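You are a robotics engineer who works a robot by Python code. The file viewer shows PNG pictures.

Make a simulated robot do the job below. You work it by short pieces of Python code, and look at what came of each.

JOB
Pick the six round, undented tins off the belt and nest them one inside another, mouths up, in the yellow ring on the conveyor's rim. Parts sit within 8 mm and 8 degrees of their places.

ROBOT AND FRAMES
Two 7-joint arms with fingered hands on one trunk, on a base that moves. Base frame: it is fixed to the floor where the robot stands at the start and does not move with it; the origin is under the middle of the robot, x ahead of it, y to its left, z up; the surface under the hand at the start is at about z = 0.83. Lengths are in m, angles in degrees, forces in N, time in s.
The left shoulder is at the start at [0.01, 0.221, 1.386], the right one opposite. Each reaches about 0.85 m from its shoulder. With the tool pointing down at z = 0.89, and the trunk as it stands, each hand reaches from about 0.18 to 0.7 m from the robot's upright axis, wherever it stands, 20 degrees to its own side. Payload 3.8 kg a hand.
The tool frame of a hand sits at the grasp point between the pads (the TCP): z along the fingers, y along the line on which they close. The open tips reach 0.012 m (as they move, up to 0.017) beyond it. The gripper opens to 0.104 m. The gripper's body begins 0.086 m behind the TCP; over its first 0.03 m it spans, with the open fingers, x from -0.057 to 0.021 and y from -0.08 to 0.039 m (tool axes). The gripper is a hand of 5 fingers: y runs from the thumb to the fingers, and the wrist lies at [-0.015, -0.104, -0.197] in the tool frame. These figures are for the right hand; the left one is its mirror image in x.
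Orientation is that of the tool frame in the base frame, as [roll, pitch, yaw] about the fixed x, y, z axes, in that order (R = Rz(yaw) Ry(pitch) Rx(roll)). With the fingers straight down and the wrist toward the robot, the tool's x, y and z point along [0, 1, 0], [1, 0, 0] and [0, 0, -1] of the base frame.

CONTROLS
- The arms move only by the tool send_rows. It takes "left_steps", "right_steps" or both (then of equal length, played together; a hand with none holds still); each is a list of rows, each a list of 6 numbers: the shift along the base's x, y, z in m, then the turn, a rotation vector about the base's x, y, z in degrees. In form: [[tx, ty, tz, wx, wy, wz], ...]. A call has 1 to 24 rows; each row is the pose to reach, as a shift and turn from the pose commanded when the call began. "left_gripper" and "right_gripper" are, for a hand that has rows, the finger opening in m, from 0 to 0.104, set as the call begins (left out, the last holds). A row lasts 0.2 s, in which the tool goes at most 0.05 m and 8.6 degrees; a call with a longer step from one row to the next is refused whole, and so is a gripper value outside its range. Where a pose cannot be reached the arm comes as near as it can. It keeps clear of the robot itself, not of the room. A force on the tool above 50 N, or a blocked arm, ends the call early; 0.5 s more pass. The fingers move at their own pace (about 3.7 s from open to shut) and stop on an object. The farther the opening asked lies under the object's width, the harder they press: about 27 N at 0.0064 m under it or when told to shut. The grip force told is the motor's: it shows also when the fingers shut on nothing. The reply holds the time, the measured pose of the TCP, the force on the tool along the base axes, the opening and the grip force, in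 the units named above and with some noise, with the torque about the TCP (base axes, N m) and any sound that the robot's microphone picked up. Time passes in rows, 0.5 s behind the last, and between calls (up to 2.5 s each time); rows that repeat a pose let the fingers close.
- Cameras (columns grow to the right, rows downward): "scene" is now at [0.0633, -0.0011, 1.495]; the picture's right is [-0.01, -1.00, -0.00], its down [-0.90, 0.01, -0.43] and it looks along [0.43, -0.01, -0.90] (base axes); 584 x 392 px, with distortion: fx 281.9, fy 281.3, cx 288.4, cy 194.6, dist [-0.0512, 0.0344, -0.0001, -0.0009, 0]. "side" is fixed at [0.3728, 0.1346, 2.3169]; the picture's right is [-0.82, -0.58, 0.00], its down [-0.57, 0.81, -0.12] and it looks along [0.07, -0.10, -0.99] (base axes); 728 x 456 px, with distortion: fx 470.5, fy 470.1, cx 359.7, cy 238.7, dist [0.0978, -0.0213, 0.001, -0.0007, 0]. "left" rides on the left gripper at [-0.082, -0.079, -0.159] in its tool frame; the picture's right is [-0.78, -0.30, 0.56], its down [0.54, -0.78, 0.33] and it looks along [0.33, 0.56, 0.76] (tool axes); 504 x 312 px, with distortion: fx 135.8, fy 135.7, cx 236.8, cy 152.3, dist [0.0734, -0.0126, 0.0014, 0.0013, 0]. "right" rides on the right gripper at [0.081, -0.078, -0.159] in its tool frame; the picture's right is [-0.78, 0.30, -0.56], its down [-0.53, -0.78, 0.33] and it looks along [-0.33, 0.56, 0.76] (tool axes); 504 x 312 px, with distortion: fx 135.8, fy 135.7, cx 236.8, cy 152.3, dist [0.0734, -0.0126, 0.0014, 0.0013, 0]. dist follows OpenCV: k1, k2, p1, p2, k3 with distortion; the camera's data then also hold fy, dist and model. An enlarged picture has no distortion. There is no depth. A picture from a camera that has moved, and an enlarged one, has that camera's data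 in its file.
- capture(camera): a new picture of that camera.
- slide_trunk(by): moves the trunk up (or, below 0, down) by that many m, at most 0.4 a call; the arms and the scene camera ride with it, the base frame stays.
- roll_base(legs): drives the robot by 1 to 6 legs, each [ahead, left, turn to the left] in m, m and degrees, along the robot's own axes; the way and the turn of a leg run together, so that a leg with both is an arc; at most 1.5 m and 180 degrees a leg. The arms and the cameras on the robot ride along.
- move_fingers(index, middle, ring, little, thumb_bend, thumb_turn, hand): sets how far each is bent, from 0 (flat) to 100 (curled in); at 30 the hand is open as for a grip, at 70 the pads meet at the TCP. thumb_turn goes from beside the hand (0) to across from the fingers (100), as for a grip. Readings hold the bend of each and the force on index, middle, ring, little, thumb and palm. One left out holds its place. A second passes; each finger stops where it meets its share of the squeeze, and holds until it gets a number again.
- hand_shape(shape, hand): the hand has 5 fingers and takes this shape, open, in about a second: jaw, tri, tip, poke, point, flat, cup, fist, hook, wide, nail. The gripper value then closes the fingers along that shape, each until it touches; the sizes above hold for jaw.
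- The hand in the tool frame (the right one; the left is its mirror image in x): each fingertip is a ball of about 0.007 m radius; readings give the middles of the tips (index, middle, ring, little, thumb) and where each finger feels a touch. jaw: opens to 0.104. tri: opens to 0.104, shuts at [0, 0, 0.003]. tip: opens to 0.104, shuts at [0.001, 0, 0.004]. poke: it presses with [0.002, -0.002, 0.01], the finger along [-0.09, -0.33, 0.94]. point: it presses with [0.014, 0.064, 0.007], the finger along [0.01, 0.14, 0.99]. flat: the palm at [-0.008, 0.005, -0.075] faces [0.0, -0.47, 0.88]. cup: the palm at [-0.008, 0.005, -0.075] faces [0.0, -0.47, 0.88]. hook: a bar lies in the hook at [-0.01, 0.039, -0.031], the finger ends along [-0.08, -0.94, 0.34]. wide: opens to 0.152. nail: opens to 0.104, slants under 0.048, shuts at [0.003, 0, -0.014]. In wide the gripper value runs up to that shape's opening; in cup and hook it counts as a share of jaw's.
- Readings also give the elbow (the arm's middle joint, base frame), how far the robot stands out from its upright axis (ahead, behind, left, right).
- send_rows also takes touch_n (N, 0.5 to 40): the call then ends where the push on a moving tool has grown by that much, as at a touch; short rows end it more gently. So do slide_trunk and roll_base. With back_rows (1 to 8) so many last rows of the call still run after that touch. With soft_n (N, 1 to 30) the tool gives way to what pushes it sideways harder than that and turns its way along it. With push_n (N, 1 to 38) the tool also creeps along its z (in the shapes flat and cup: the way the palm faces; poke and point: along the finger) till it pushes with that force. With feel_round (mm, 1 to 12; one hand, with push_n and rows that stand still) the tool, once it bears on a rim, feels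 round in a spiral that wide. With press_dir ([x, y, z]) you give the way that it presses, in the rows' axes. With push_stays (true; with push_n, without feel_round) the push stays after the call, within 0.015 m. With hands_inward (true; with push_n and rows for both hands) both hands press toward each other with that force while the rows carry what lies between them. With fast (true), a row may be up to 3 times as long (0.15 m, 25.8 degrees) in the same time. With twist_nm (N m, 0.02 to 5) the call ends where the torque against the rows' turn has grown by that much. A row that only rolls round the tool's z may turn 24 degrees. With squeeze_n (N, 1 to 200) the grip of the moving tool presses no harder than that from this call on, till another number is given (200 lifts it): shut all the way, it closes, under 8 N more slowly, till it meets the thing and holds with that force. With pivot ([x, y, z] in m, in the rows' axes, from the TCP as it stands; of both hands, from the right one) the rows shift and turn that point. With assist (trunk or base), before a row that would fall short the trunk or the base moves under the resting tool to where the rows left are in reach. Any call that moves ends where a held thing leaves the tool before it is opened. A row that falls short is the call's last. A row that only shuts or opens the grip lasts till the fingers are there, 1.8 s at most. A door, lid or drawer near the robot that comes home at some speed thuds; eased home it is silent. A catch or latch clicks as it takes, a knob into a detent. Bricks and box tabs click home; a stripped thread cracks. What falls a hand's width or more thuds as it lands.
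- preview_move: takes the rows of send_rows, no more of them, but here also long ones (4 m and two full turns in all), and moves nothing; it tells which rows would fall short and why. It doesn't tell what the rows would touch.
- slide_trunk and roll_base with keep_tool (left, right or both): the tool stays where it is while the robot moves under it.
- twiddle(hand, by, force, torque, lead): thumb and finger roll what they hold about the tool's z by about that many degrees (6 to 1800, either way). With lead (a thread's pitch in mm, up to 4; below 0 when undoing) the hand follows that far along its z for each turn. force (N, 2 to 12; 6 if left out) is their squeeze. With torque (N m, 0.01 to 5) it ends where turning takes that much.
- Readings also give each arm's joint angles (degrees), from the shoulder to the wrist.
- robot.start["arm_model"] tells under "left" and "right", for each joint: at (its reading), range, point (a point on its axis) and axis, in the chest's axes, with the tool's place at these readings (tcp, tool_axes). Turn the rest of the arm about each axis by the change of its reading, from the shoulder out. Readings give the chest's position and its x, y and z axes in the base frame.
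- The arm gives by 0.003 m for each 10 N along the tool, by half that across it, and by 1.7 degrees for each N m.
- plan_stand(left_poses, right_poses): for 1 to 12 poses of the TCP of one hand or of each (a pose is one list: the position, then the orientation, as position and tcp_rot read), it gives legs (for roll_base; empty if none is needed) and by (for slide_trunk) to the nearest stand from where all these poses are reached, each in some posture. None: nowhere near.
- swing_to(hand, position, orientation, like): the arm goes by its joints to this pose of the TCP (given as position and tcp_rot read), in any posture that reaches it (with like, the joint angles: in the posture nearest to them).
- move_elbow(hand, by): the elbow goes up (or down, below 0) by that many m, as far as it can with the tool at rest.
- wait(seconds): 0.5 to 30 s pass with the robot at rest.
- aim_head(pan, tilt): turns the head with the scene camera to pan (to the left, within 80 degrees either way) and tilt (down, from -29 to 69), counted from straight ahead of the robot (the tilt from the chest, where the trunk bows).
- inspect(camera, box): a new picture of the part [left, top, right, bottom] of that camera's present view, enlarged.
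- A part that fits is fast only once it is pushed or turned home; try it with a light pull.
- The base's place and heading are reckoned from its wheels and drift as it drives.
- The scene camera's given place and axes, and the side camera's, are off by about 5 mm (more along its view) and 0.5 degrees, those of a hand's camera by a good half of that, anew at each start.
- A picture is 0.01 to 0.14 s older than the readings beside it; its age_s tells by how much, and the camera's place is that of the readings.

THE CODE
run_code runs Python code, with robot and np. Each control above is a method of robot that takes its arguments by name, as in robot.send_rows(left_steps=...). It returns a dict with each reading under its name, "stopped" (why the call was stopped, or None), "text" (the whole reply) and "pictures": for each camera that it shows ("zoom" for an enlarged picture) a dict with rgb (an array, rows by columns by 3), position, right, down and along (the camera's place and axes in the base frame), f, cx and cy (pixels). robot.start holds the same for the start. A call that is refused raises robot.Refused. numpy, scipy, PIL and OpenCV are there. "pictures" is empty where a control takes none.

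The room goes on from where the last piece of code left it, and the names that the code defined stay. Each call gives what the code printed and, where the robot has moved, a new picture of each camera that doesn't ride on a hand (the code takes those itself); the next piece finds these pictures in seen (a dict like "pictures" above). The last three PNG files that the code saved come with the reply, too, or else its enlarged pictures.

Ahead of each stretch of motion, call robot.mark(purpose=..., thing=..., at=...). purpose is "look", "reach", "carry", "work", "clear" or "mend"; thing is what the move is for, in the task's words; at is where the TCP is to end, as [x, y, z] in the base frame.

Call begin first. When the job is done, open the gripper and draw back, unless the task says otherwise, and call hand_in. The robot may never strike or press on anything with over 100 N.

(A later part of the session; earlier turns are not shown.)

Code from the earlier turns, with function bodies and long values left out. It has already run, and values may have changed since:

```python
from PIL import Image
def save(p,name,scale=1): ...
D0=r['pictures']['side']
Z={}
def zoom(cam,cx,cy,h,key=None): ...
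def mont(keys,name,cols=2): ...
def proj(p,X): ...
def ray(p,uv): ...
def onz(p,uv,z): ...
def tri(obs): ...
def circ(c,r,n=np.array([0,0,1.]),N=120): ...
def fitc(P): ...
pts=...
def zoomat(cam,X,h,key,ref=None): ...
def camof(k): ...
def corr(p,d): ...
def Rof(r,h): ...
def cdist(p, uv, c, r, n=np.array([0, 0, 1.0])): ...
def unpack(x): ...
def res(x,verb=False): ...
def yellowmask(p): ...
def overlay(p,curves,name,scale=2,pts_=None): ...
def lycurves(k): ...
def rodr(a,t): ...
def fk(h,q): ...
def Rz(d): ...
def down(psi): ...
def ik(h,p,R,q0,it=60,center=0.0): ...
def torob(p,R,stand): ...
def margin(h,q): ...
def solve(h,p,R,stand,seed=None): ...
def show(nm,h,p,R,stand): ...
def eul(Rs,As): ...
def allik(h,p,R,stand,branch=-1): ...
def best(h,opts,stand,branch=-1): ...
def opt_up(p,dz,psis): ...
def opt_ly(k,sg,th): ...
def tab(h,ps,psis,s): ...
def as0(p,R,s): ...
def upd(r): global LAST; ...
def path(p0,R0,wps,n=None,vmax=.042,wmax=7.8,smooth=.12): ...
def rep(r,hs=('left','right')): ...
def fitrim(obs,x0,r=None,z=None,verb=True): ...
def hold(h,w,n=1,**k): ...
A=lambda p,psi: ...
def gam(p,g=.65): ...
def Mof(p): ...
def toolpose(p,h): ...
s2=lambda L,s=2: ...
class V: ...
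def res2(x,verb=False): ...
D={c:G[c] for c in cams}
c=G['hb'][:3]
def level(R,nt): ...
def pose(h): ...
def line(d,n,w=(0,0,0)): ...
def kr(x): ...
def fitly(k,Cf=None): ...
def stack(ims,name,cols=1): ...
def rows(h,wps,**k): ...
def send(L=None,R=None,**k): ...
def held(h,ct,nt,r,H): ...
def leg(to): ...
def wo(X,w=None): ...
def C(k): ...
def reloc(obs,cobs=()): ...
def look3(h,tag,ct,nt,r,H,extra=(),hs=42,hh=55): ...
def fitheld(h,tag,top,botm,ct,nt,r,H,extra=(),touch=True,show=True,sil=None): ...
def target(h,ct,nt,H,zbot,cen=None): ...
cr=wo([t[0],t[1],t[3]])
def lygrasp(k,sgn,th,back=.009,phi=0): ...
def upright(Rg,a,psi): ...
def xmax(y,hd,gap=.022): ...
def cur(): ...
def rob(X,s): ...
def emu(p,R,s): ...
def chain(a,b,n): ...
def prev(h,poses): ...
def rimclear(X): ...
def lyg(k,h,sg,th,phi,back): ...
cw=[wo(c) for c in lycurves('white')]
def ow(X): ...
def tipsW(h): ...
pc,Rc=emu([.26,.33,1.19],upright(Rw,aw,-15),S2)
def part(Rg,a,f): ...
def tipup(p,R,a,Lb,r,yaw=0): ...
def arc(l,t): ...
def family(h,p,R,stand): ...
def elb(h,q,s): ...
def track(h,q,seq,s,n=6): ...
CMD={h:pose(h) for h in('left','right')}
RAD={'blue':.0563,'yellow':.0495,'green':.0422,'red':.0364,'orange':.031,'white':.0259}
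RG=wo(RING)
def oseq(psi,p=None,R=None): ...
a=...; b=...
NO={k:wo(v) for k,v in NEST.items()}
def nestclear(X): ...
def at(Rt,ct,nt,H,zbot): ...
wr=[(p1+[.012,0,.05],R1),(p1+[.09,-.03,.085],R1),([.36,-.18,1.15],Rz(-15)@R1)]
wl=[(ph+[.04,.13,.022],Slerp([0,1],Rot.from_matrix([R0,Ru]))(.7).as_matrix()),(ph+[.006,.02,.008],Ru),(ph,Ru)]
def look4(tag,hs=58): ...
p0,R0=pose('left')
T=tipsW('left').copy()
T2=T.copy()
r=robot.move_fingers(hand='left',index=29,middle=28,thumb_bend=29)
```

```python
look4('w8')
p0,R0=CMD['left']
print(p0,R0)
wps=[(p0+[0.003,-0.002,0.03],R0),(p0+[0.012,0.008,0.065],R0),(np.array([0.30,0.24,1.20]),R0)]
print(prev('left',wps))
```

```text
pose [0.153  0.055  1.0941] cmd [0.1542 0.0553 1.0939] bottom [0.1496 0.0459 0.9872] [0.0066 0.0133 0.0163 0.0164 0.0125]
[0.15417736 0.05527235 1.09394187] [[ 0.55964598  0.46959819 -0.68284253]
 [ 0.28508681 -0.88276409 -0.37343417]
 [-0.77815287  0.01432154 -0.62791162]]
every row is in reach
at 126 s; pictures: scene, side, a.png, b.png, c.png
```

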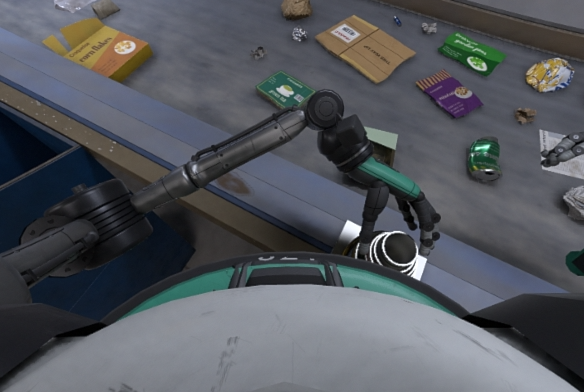

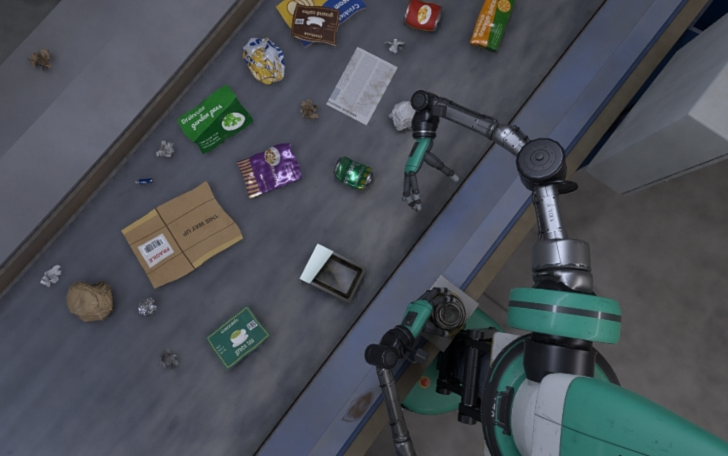

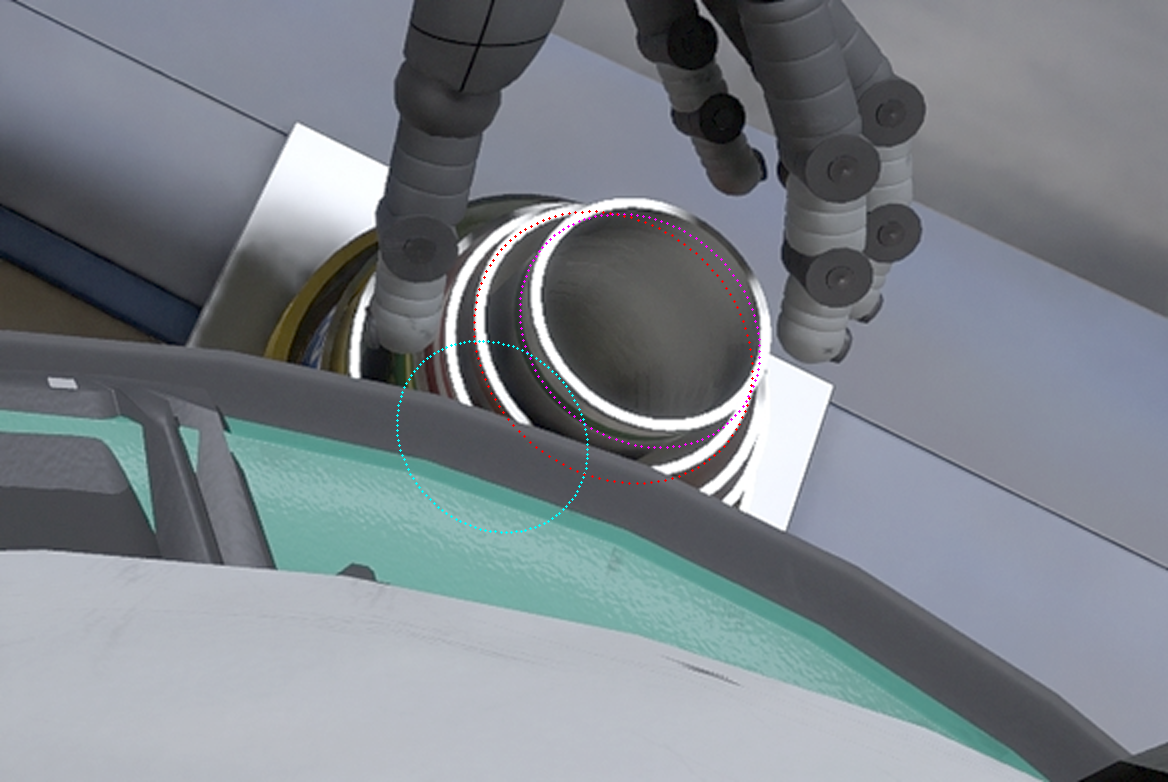

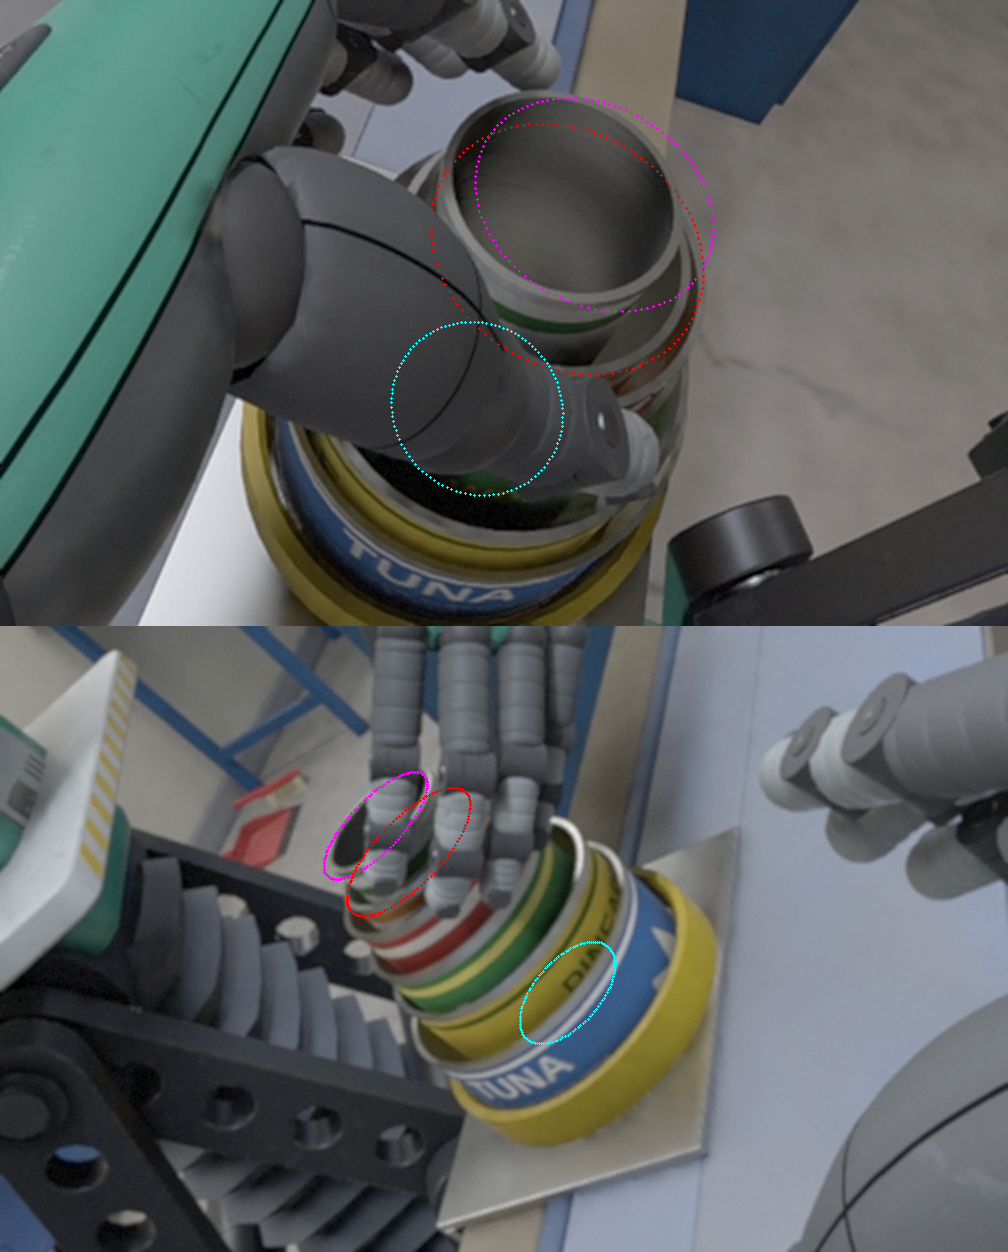

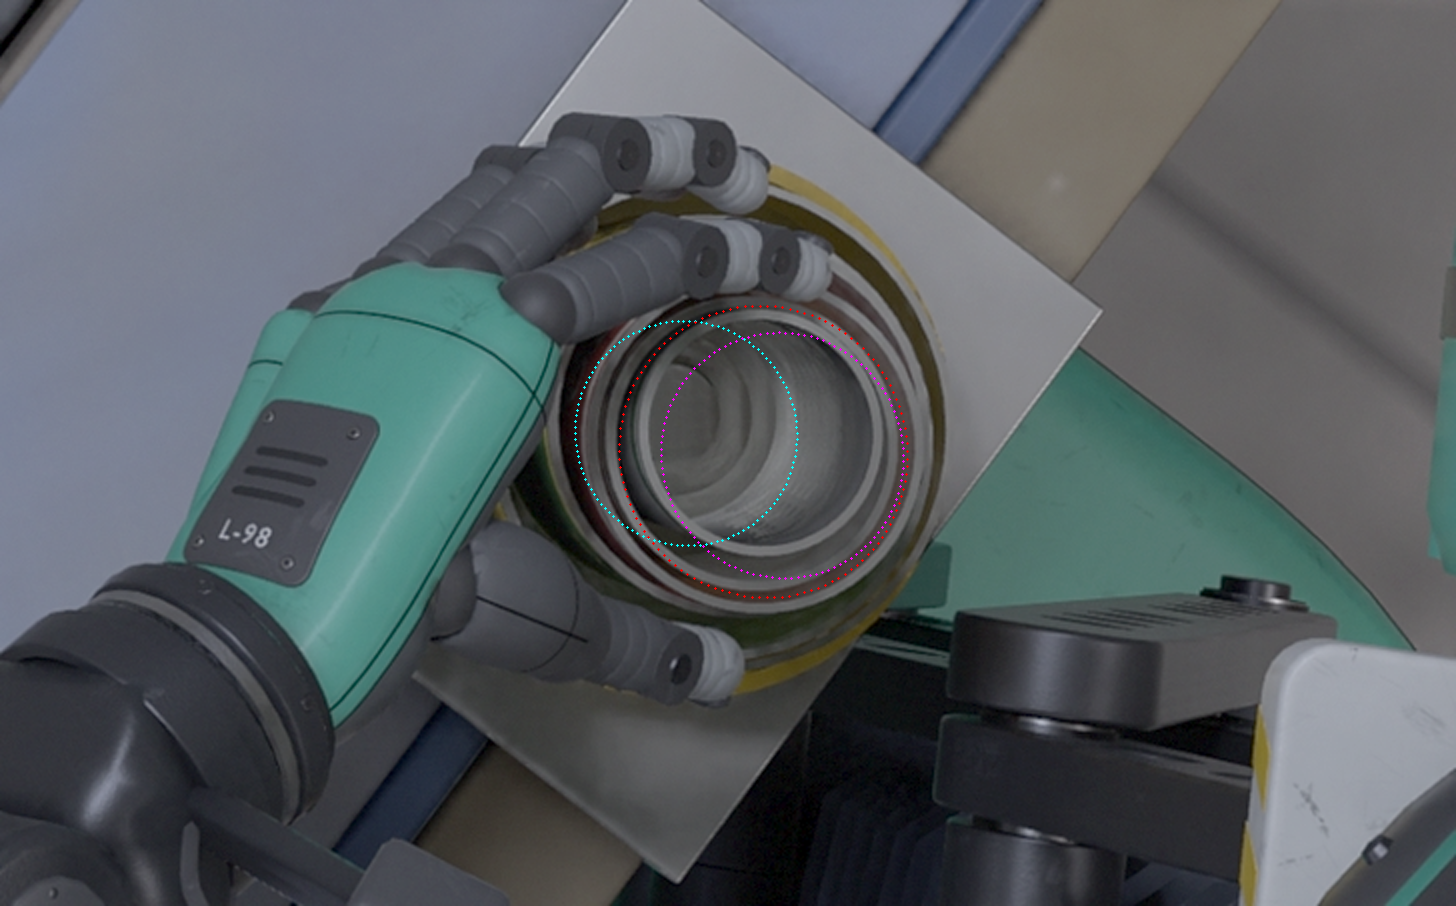

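```python
robot.mark(purpose='clear',thing='white tin',at=[0.30,0.24,1.20])
p0,R0=CMD['left']
wps=[(p0+[0.003,-0.003,0.03],R0),(p0+[0.014,0.006,0.068],R0),(np.array([0.30,0.24,1.20]),R0)]
L=rows('left',wps)
print(np.round(np.array(L)[:,:3],4))
r=send(L=L)
print(r['text'])
```

```text
[[ 0.0009 -0.0008  0.0089]
 [ 0.0044 -0.0011  0.0324]
 [ 0.0162  0.0097  0.0646]
 [ 0.0376  0.038   0.0748]
 [ 0.0605  0.069   0.0814]
 [ 0.0834  0.1001  0.088 ]
 [ 0.1062  0.1311  0.0946]
 [ 0.1282  0.1609  0.101 ]
 [ 0.1414  0.1788  0.1048]
 [ 0.1458  0.1847  0.1061]]
t 128.8 stopped None base [-0.0661, 0.1148, 27.6] chest [-0.0956, 0.1017, 1.3843] ["left joints allow a turn about the tool's z of: [30.0, -140.0]"]
left {'position': [0.3013, 0.2392, 1.199], 'tcp_rot': [178.6, 51.0, 26.9], 'wrist_force': [0.2, 0.6, 0.3], 'grip_width': 0.1039, 'gripper_force': 0.0, 'finger forces': [0.1, 0.0, 0.0, 0.0, 0.1, 0.0], 'bend': [32.0, 28.0, 28.0, 40.0, 28.0, 99.0], 'fingertips': [[-0.0065, 0.0583, 0.0032], [0.0109, 0.0623, 0.0036], [0.0276, 0.0624, -0.0005], [0.0415, 0.0483, -0.015], [0.0031, -0.0604, 0.0013]], 'joint angles': [64.4, 7.2, -55.8, 58.2, 113.3, -99.5, -20.9], 'elbow': [0.0702, 0.4529, 1.2698]}
left cmd [0.3  0.24 1.2 ] touch None mean None
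time: 128.8
left_position: [0.3013, 0.2392, 1.199]
left_tcp_rot: [178.6, 51.0, 26.9]
left_wrist_force: [0.2, 0.6, 0.3]
left_torque: [0.01, -0.04, 0.0]
left_grip_width: 0.1039
left_gripper_force: 0.0
left_shape: fingers
left_bend: [32.0, 28.0, 28.0, 40.0, 28.0, 99.0]
left_finger forces: [0.1, 0.0, 0.0, 0.0, 0.1, 0.0]
left_fingertips: [[-0.0065, 0.0583, 0.0032], [0.0109, 0.0623, 0.0036], [0.0276, 0.0624, -0.0005], [0.0415, 0.0483, -0.015], [0.0031, -0.0604, 0.0013]]
left_joint angles: [64.4, 7.2, -55.8, 58.2, 113.3, -99.5, -20.9]
left_elbow: [0.0702, 0.4529, 1.2698]
right_position: [0.3623, -0.1815, 1.1499]
right_tcp_rot: [180.0, -71.6, 163.1]
right_wrist_force: [0.8, 0.0, 0.8]
right_torque: [-0.04, 0.0, 0.02]
right_grip_width: 0.1073
right_gripper_force: 0.1
right_shape: fingers
right_bend: [28.0, 28.0, 28.0, 14.0, 25.0, 98.0]
right_finger forces: [0.0, 0.1, 0.0, 0.1, 0.1, 0.0]
right_fingertips: [[0.0063, 0.0618, 0.0024], [-0.0112, 0.0615, 0.0033], [-0.0281, 0.0625, 0.0], [-0.0488, 0.0666, -0.0261], [-0.0004, -0.0599, 0.0017]]
right_joint angles: [28.3, 81.4, -53.7, 57.5, 157.0, -113.4, -47.6]
right_elbow: [0.2174, -0.3077, 1.3341]
left joints allow a turn about the tool's z of: [30.0, -140.0]
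trunk travel left (down, up): [-0.456, 0.001]
robot x, y, heading: [-0.0661, 0.1148, 27.6]
stands out: [0.609, 0.376, 0.341, 0.721]
chest position: [-0.0956, 0.1017, 1.3843]
chest axes: [[0.8848, 0.4659, -0.0002], [-0.4659, 0.8848, 0.0], [0.0001, 0.0001, 1.0]]
head pan, tilt: [-0.8, 64.4]
at 129 s; pictures: scene, side
```

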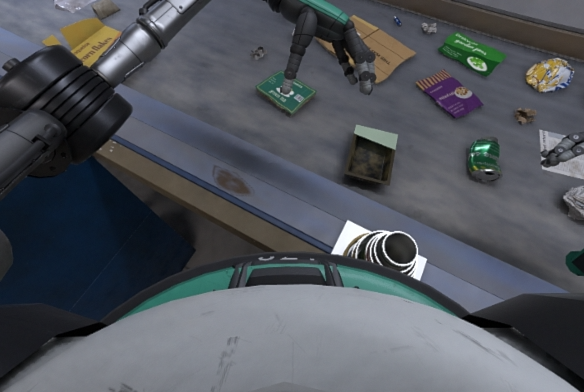

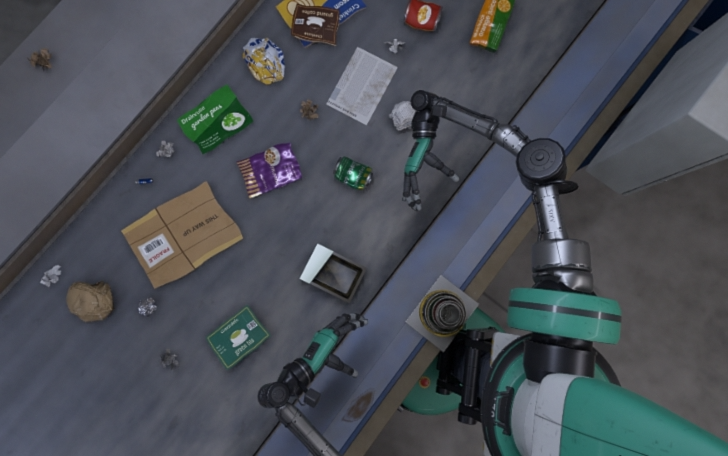

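```python
m=np.array([0.152,0.0445,1.035])
zoomat('scene',m,52,'s_f'); zoomat('left',m,40,'l_f'); zoomat('side',m,34,'d_f'); zoomat('right',m,34,'r_f')
overlay(gam(C('s_f')),[],'a.png',2); stack([overlay(gam(C(k+'f')),[],None,2) for k in('l_','r_')],'b.png'); overlay(gam(C('d_f')),[],'c.png',2)
```

```text
at 129 s; pictures: a.png, b.png, c.png
```

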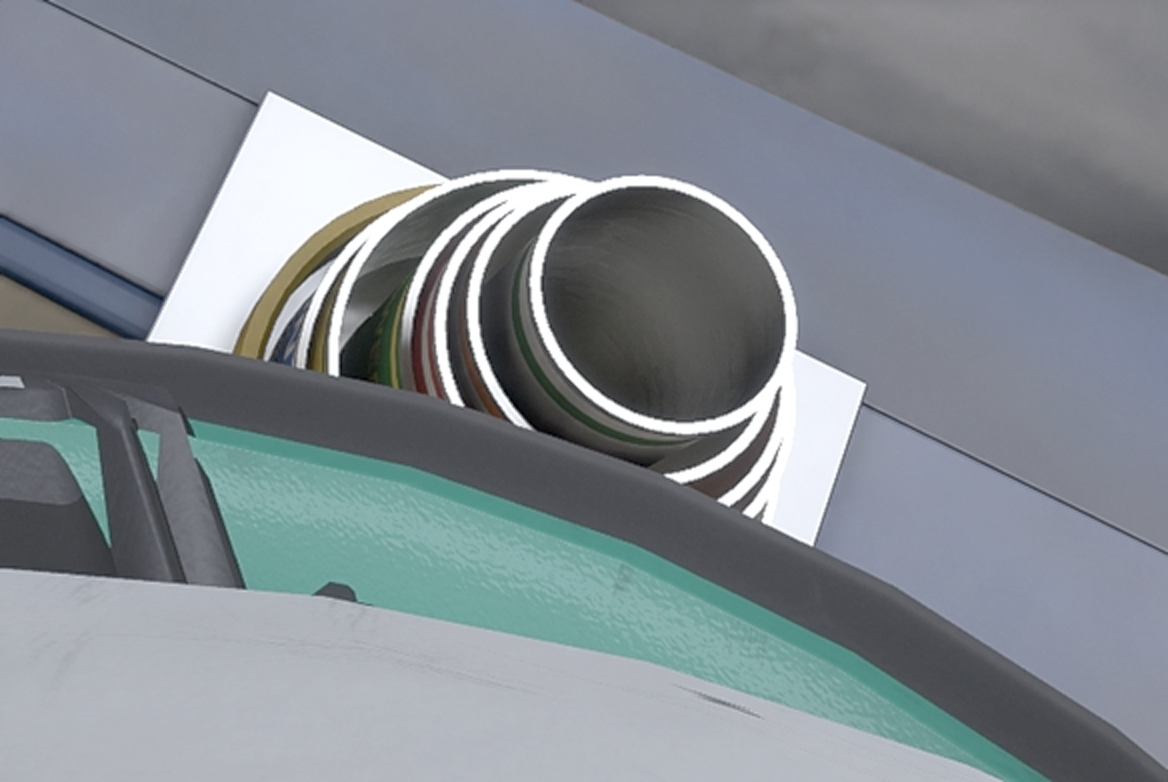

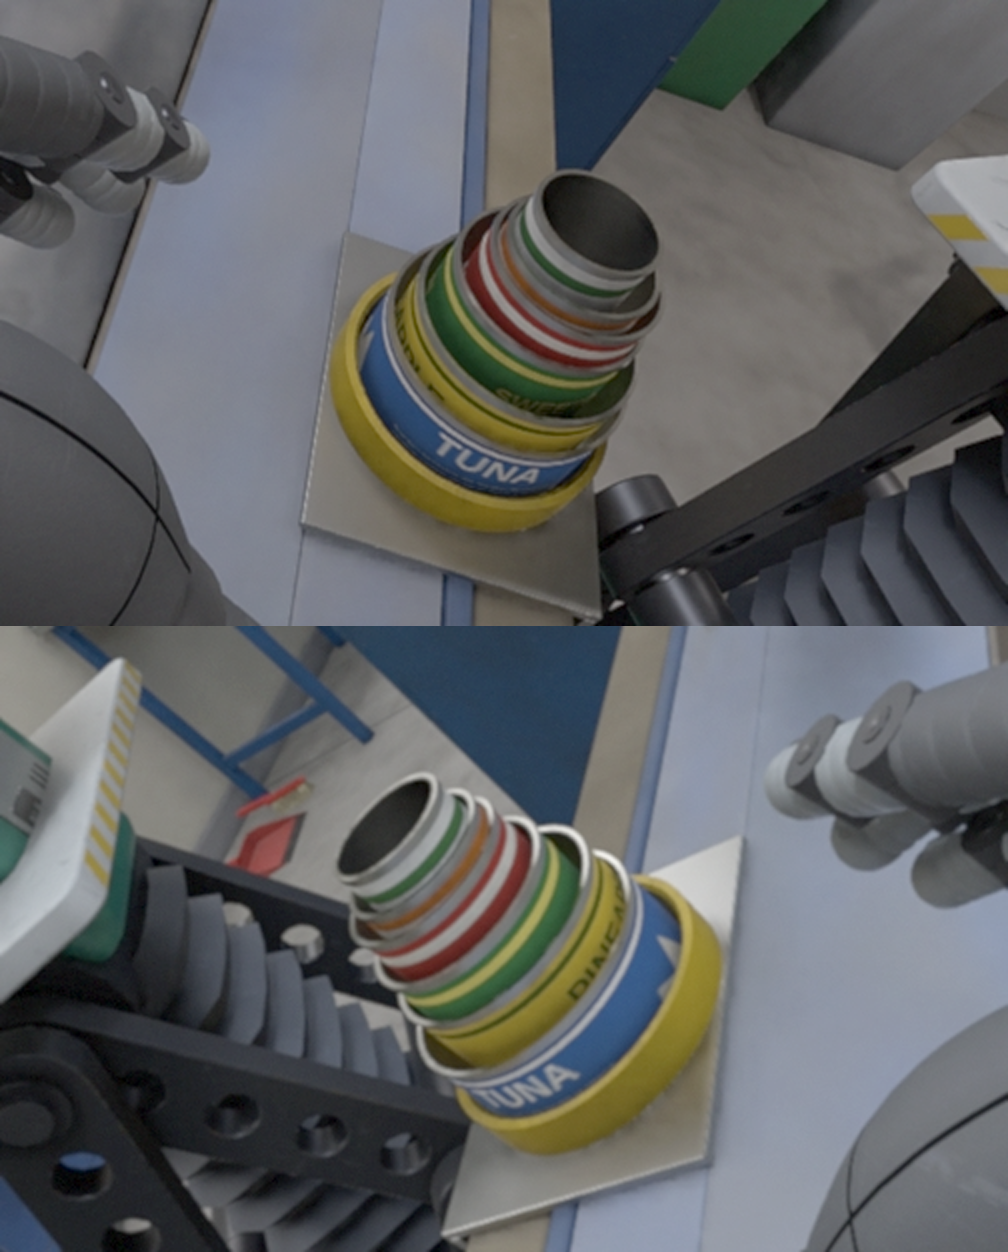

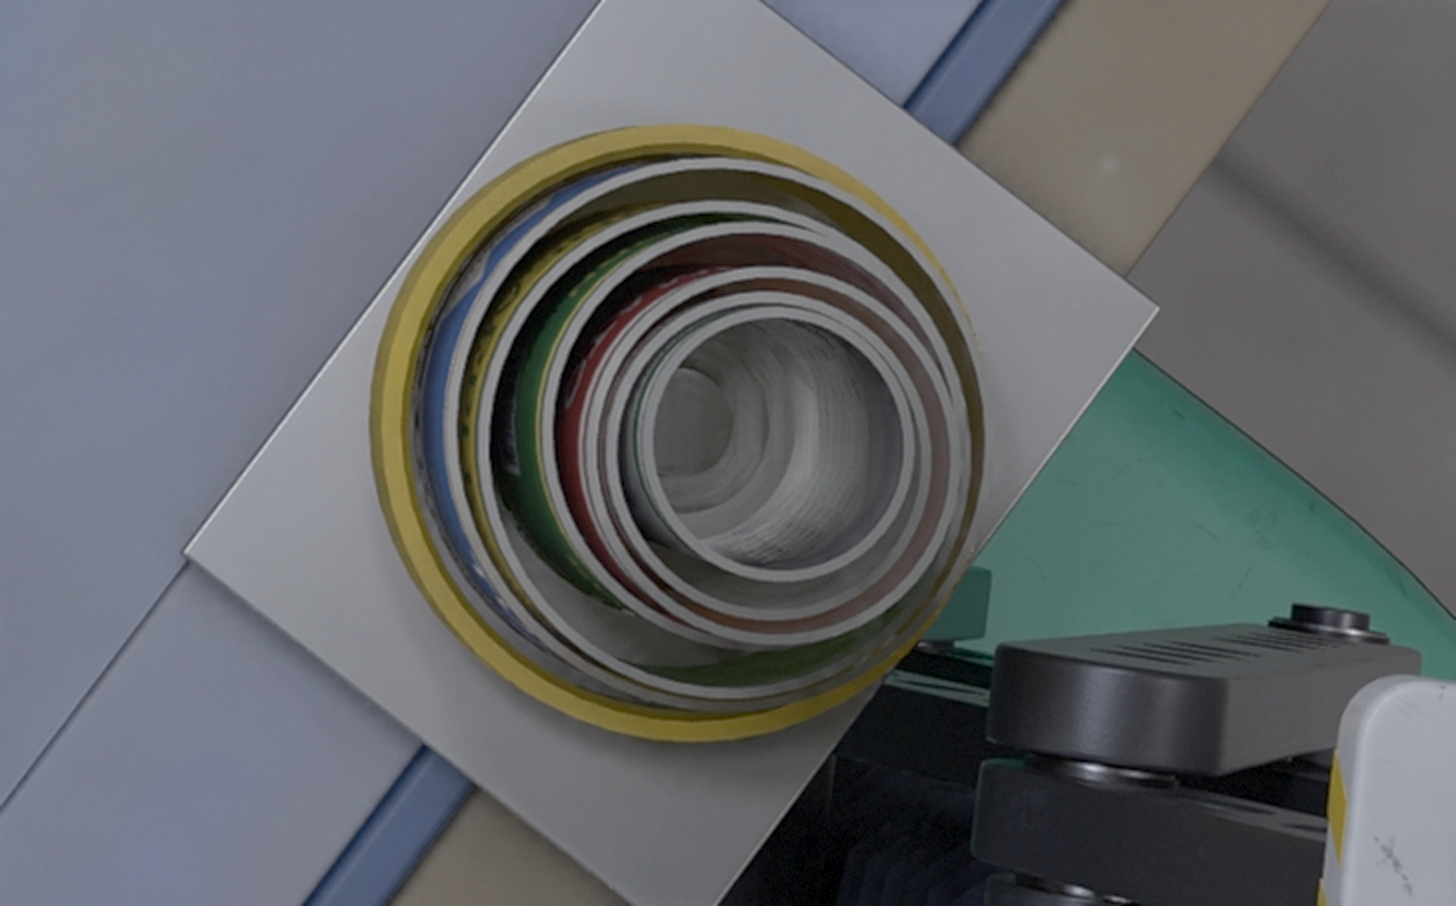

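```python
D=C('d_f'); S=C('s_f'); Lc=C('l_f'); Rc=C('r_f')
# white rim, outer edge
wd=s2([(640,440),(777,305),(915,443),(778,581),(680,346),(875,346),(875,540),(681,540)])
ws=s2([(529,280),(645,175),(797,320),(685,435),(560,207),(755,226),(590,397)])
wl=s2([(532,207),(575,169),(662,245),(622,277)])
wr=s2([(334,868-626),(425,772-626)])
cw,rw=fitrim([(D,wd),(S,ws),(Lc,wl),(Rc,wr)],[.153,.044,1.099,.026])
pts={'blue':[(447,430),(718,156),(985,440),(525,238),(905,235),(715,711)],
'yellow':[(477,450),(725,199),(724,701),(549,271),(549,627)],
'green':[(541,437),(755,221),(603,283),(604,590),(905,283)],
'red':[(579,457),(770,266),(961,457),(770,648),(635,322),(905,592)],
'orange':[(606,456),(770,291),(934,456),(770,621),(654,573),(886,573)]}
cr,rr=fitrim([(D,s2([(383,432),(683,125),(683,742),(470,650),(472,213),(900,650)]))],[.152,.044,.985,.068],z=.985)
print('ring',cr,RG)
for k,v in pts.items():
    c,r_=fitrim([(D,s2(v))],[*NO[k],RAD[k]],z=NO[k][2]); print(k,'off ring mm',np.round((c-cr)[:2]*1000,1))
c,r_=fitrim([(D,wd)],[*cw,.026],z=cw[2]); print('white',np.round((c-cr)[:2]*1000,1))
from PIL import Image
a=D0['rgb'] if isinstance(D0,dict) else D0
b=seen['side']['rgb']
Image.fromarray(np.vstack([a,b]).astype(np.uint8)).resize((1092,1368)).save('a.png')
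```

```text
Traceback (most recent call last):
  File "code90", line 1, in <module>
    D=C('d_f'); S=C('s_f'); Lc=C('l_f'); Rc=C('r_f')
                  ~^^^^^^^
  File "code33", line 6, in C
    p=corr(Z[k],D[camof(k)])
                ~^^^^^^^^^^
KeyError: 'scene'
at 129 s; pictures: none, as the robot has not moved
```

```python
Dside=D
cands=[k for k,v in globals().items() if isinstance(v,dict) and 'scene' in v and 'side' in v]
print(cands)
pts={'blue':[(447,430),(718,156),(985,440),(525,238),(905,235),(715,711)],
'yellow':[(477,450),(725,199),(724,701),(549,271),(549,627)],
'green':[(541,437),(755,221),(603,283),(604,590),(905,283)],
'red':[(579,457),(770,266),(961,457),(770,648),(635,322),(905,592)],
'orange':[(606,456),(770,291),(934,456),(770,621),(654,573),(886,573)],
'white':[(640,440),(777,305),(915,443),(778,581),(680,346),(875,346),(875,540),(681,540)]}
cr,rr=fitrim([(Dside,s2([(383,432),(683,125),(683,742),(470,650),(472,213),(900,650)]))],[.152,.044,.985,.068],z=.985)
print('ring',cr,RG)
NN=dict(NO); NN['white']=np.array([.153,.044,1.0985])
for k,v in pts.items():
    c,r_=fitrim([(Dside,s2(v))],[*NN[k],RAD[k]],z=NN[k][2]); NN[k]=c; print(k,'off ring mm',np.round((c-cr)[:2]*1000,1))
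from PIL import Image
a=D0['rgb'] if isinstance(D0,dict) else D0
b=seen['side']['rgb']
Image.fromarray(np.vstack([a,b]).astype(np.uint8)).resize((1092,1368)).save('a.png')
cv=[circ(NN[k],RAD[k]) for k in NN]
try:
    stack([overlay(gam(Z[k+'f']),cv,None,2) for k in('l_','r_')],'b.png')
except Exception as e: print(e)
```

```text
['seen', 'CAM', 'G']
[0.1525 0.045  0.985 ] 0.0635 res [-1.   1.6  0.6  1.1 -0.7 -1.3]
ring [0.1525193  0.04500902 0.985     ] [0.15209986 0.04432841 0.9653    ]
[0.1517 0.0429 1.0155] 0.0558 res [-0.3  1.1 -3.3 -0.7  0.5  0.8]
blue off ring mm [-0.8 -2.1]
[0.152  0.0465 1.0342] 0.0501 res [-0.2  0.4 -0.5 -0.4  0.9]
yellow off ring mm [-0.5  1.5]
[0.1514 0.0424 1.054 ] 0.0429 res [ 0.1 -0.1 -0.  -0.1  0.1]
green off ring mm [-1.1 -2.6]
[0.1511 0.0454 1.075 ] 0.0369 res [ 1.  -0.1  1.  -0.1 -0.7 -0.7]
red off ring mm [-1.4  0.4]
[0.1529 0.046  1.084 ] 0.0317 res [-0.2 -0.2  0.7 -0.3  0.7 -0.5]
orange off ring mm [0.4 1. ]
[0.1556 0.0442 1.0985] 0.0262 res [ 0.4 -0.2  0.3 -0.1 -0.8  0.7 -0.8  0.5]
white off ring mm [ 3.  -0.8]
at 129 s; pictures: a.png, b.png
```

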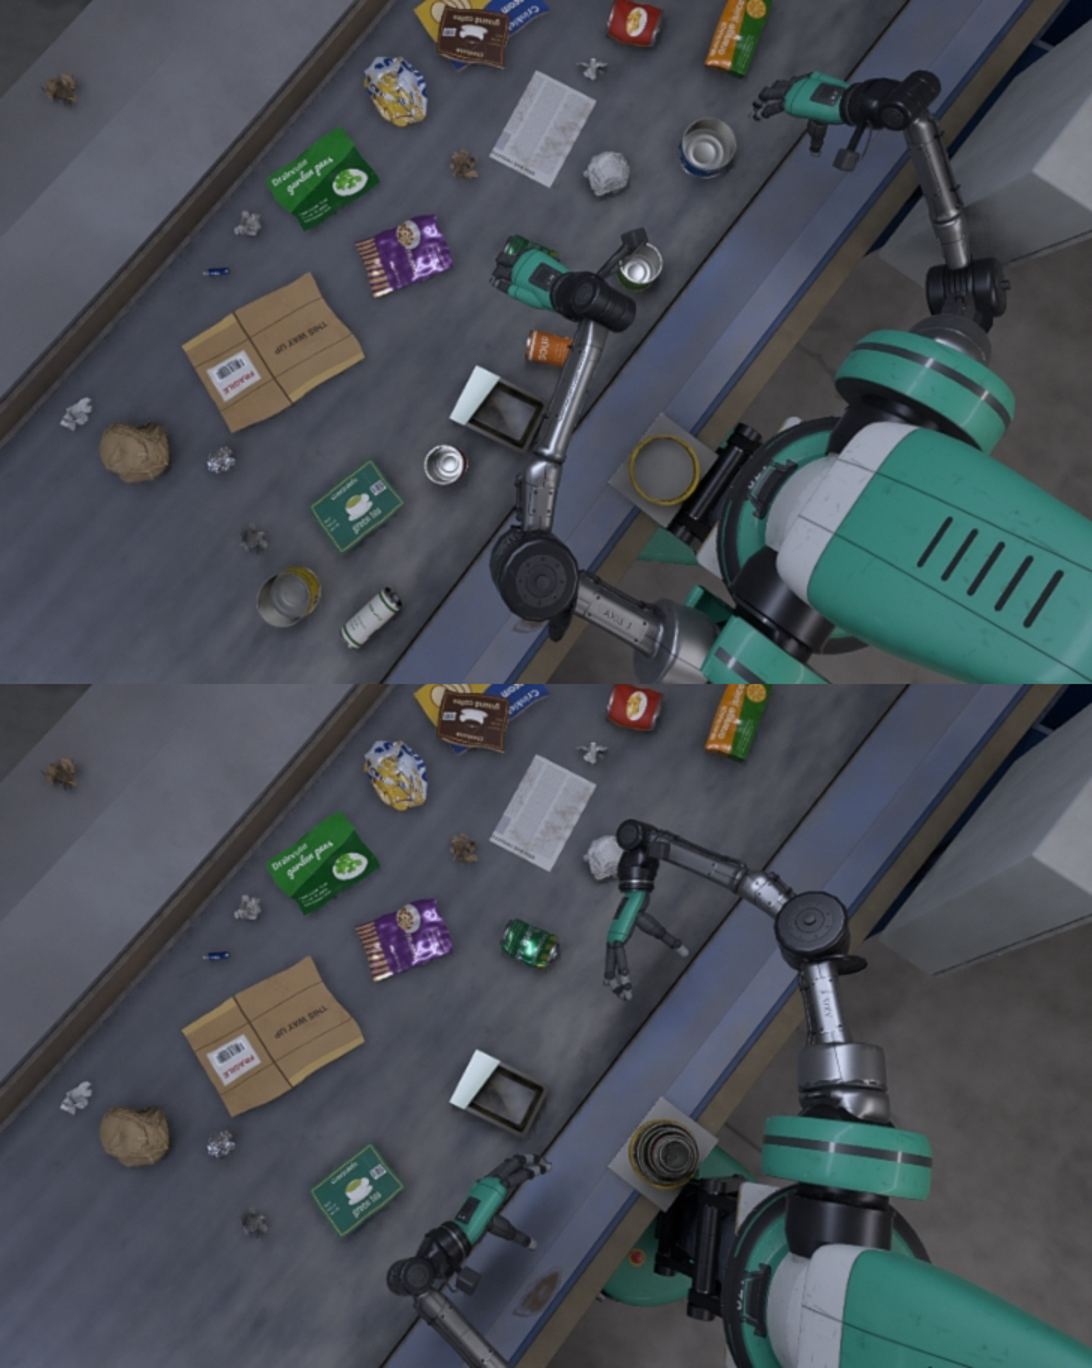

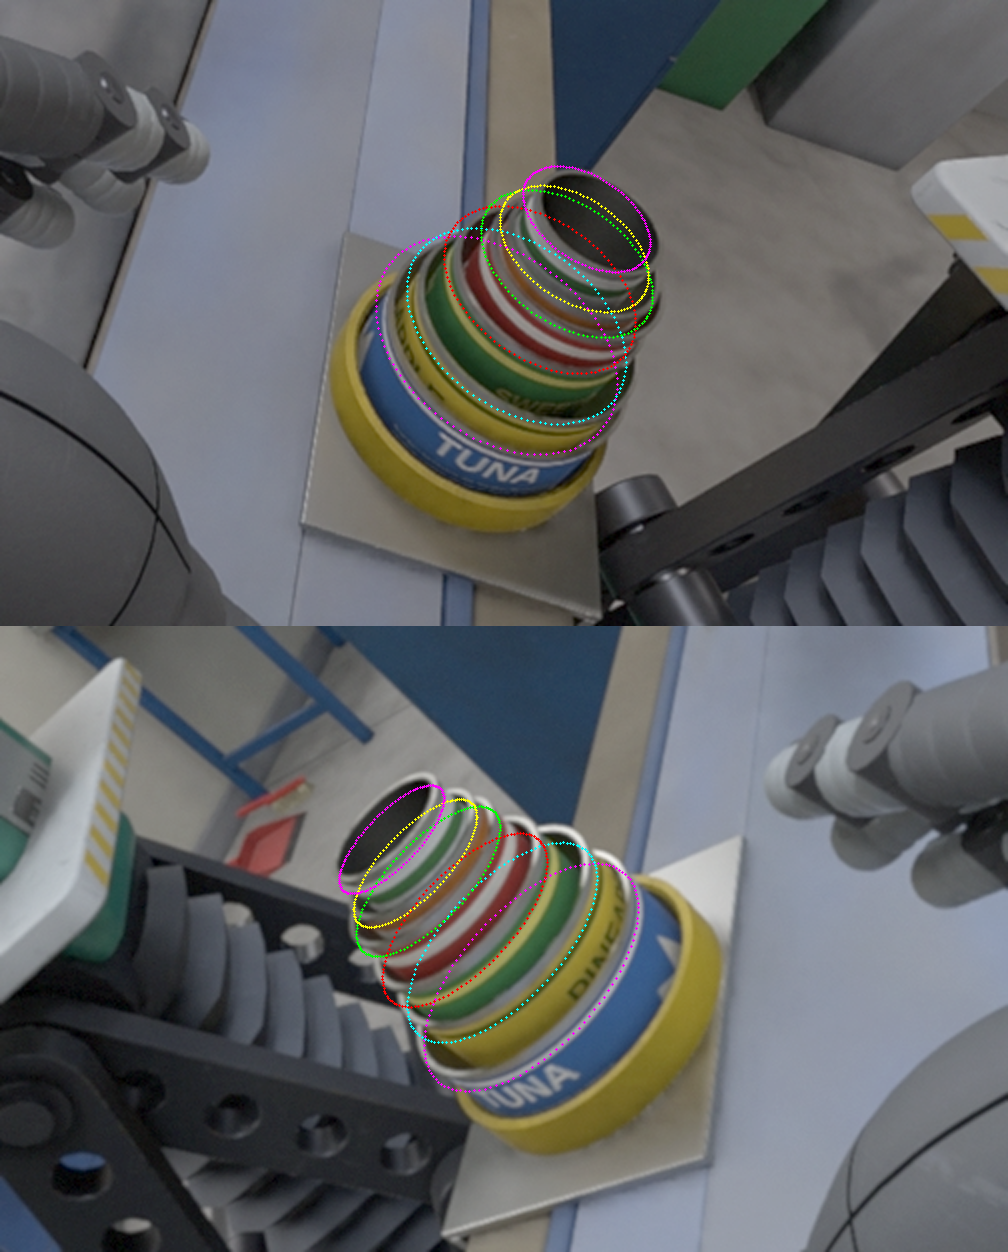

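Request:
hand_in()

```text
Handed in.
```

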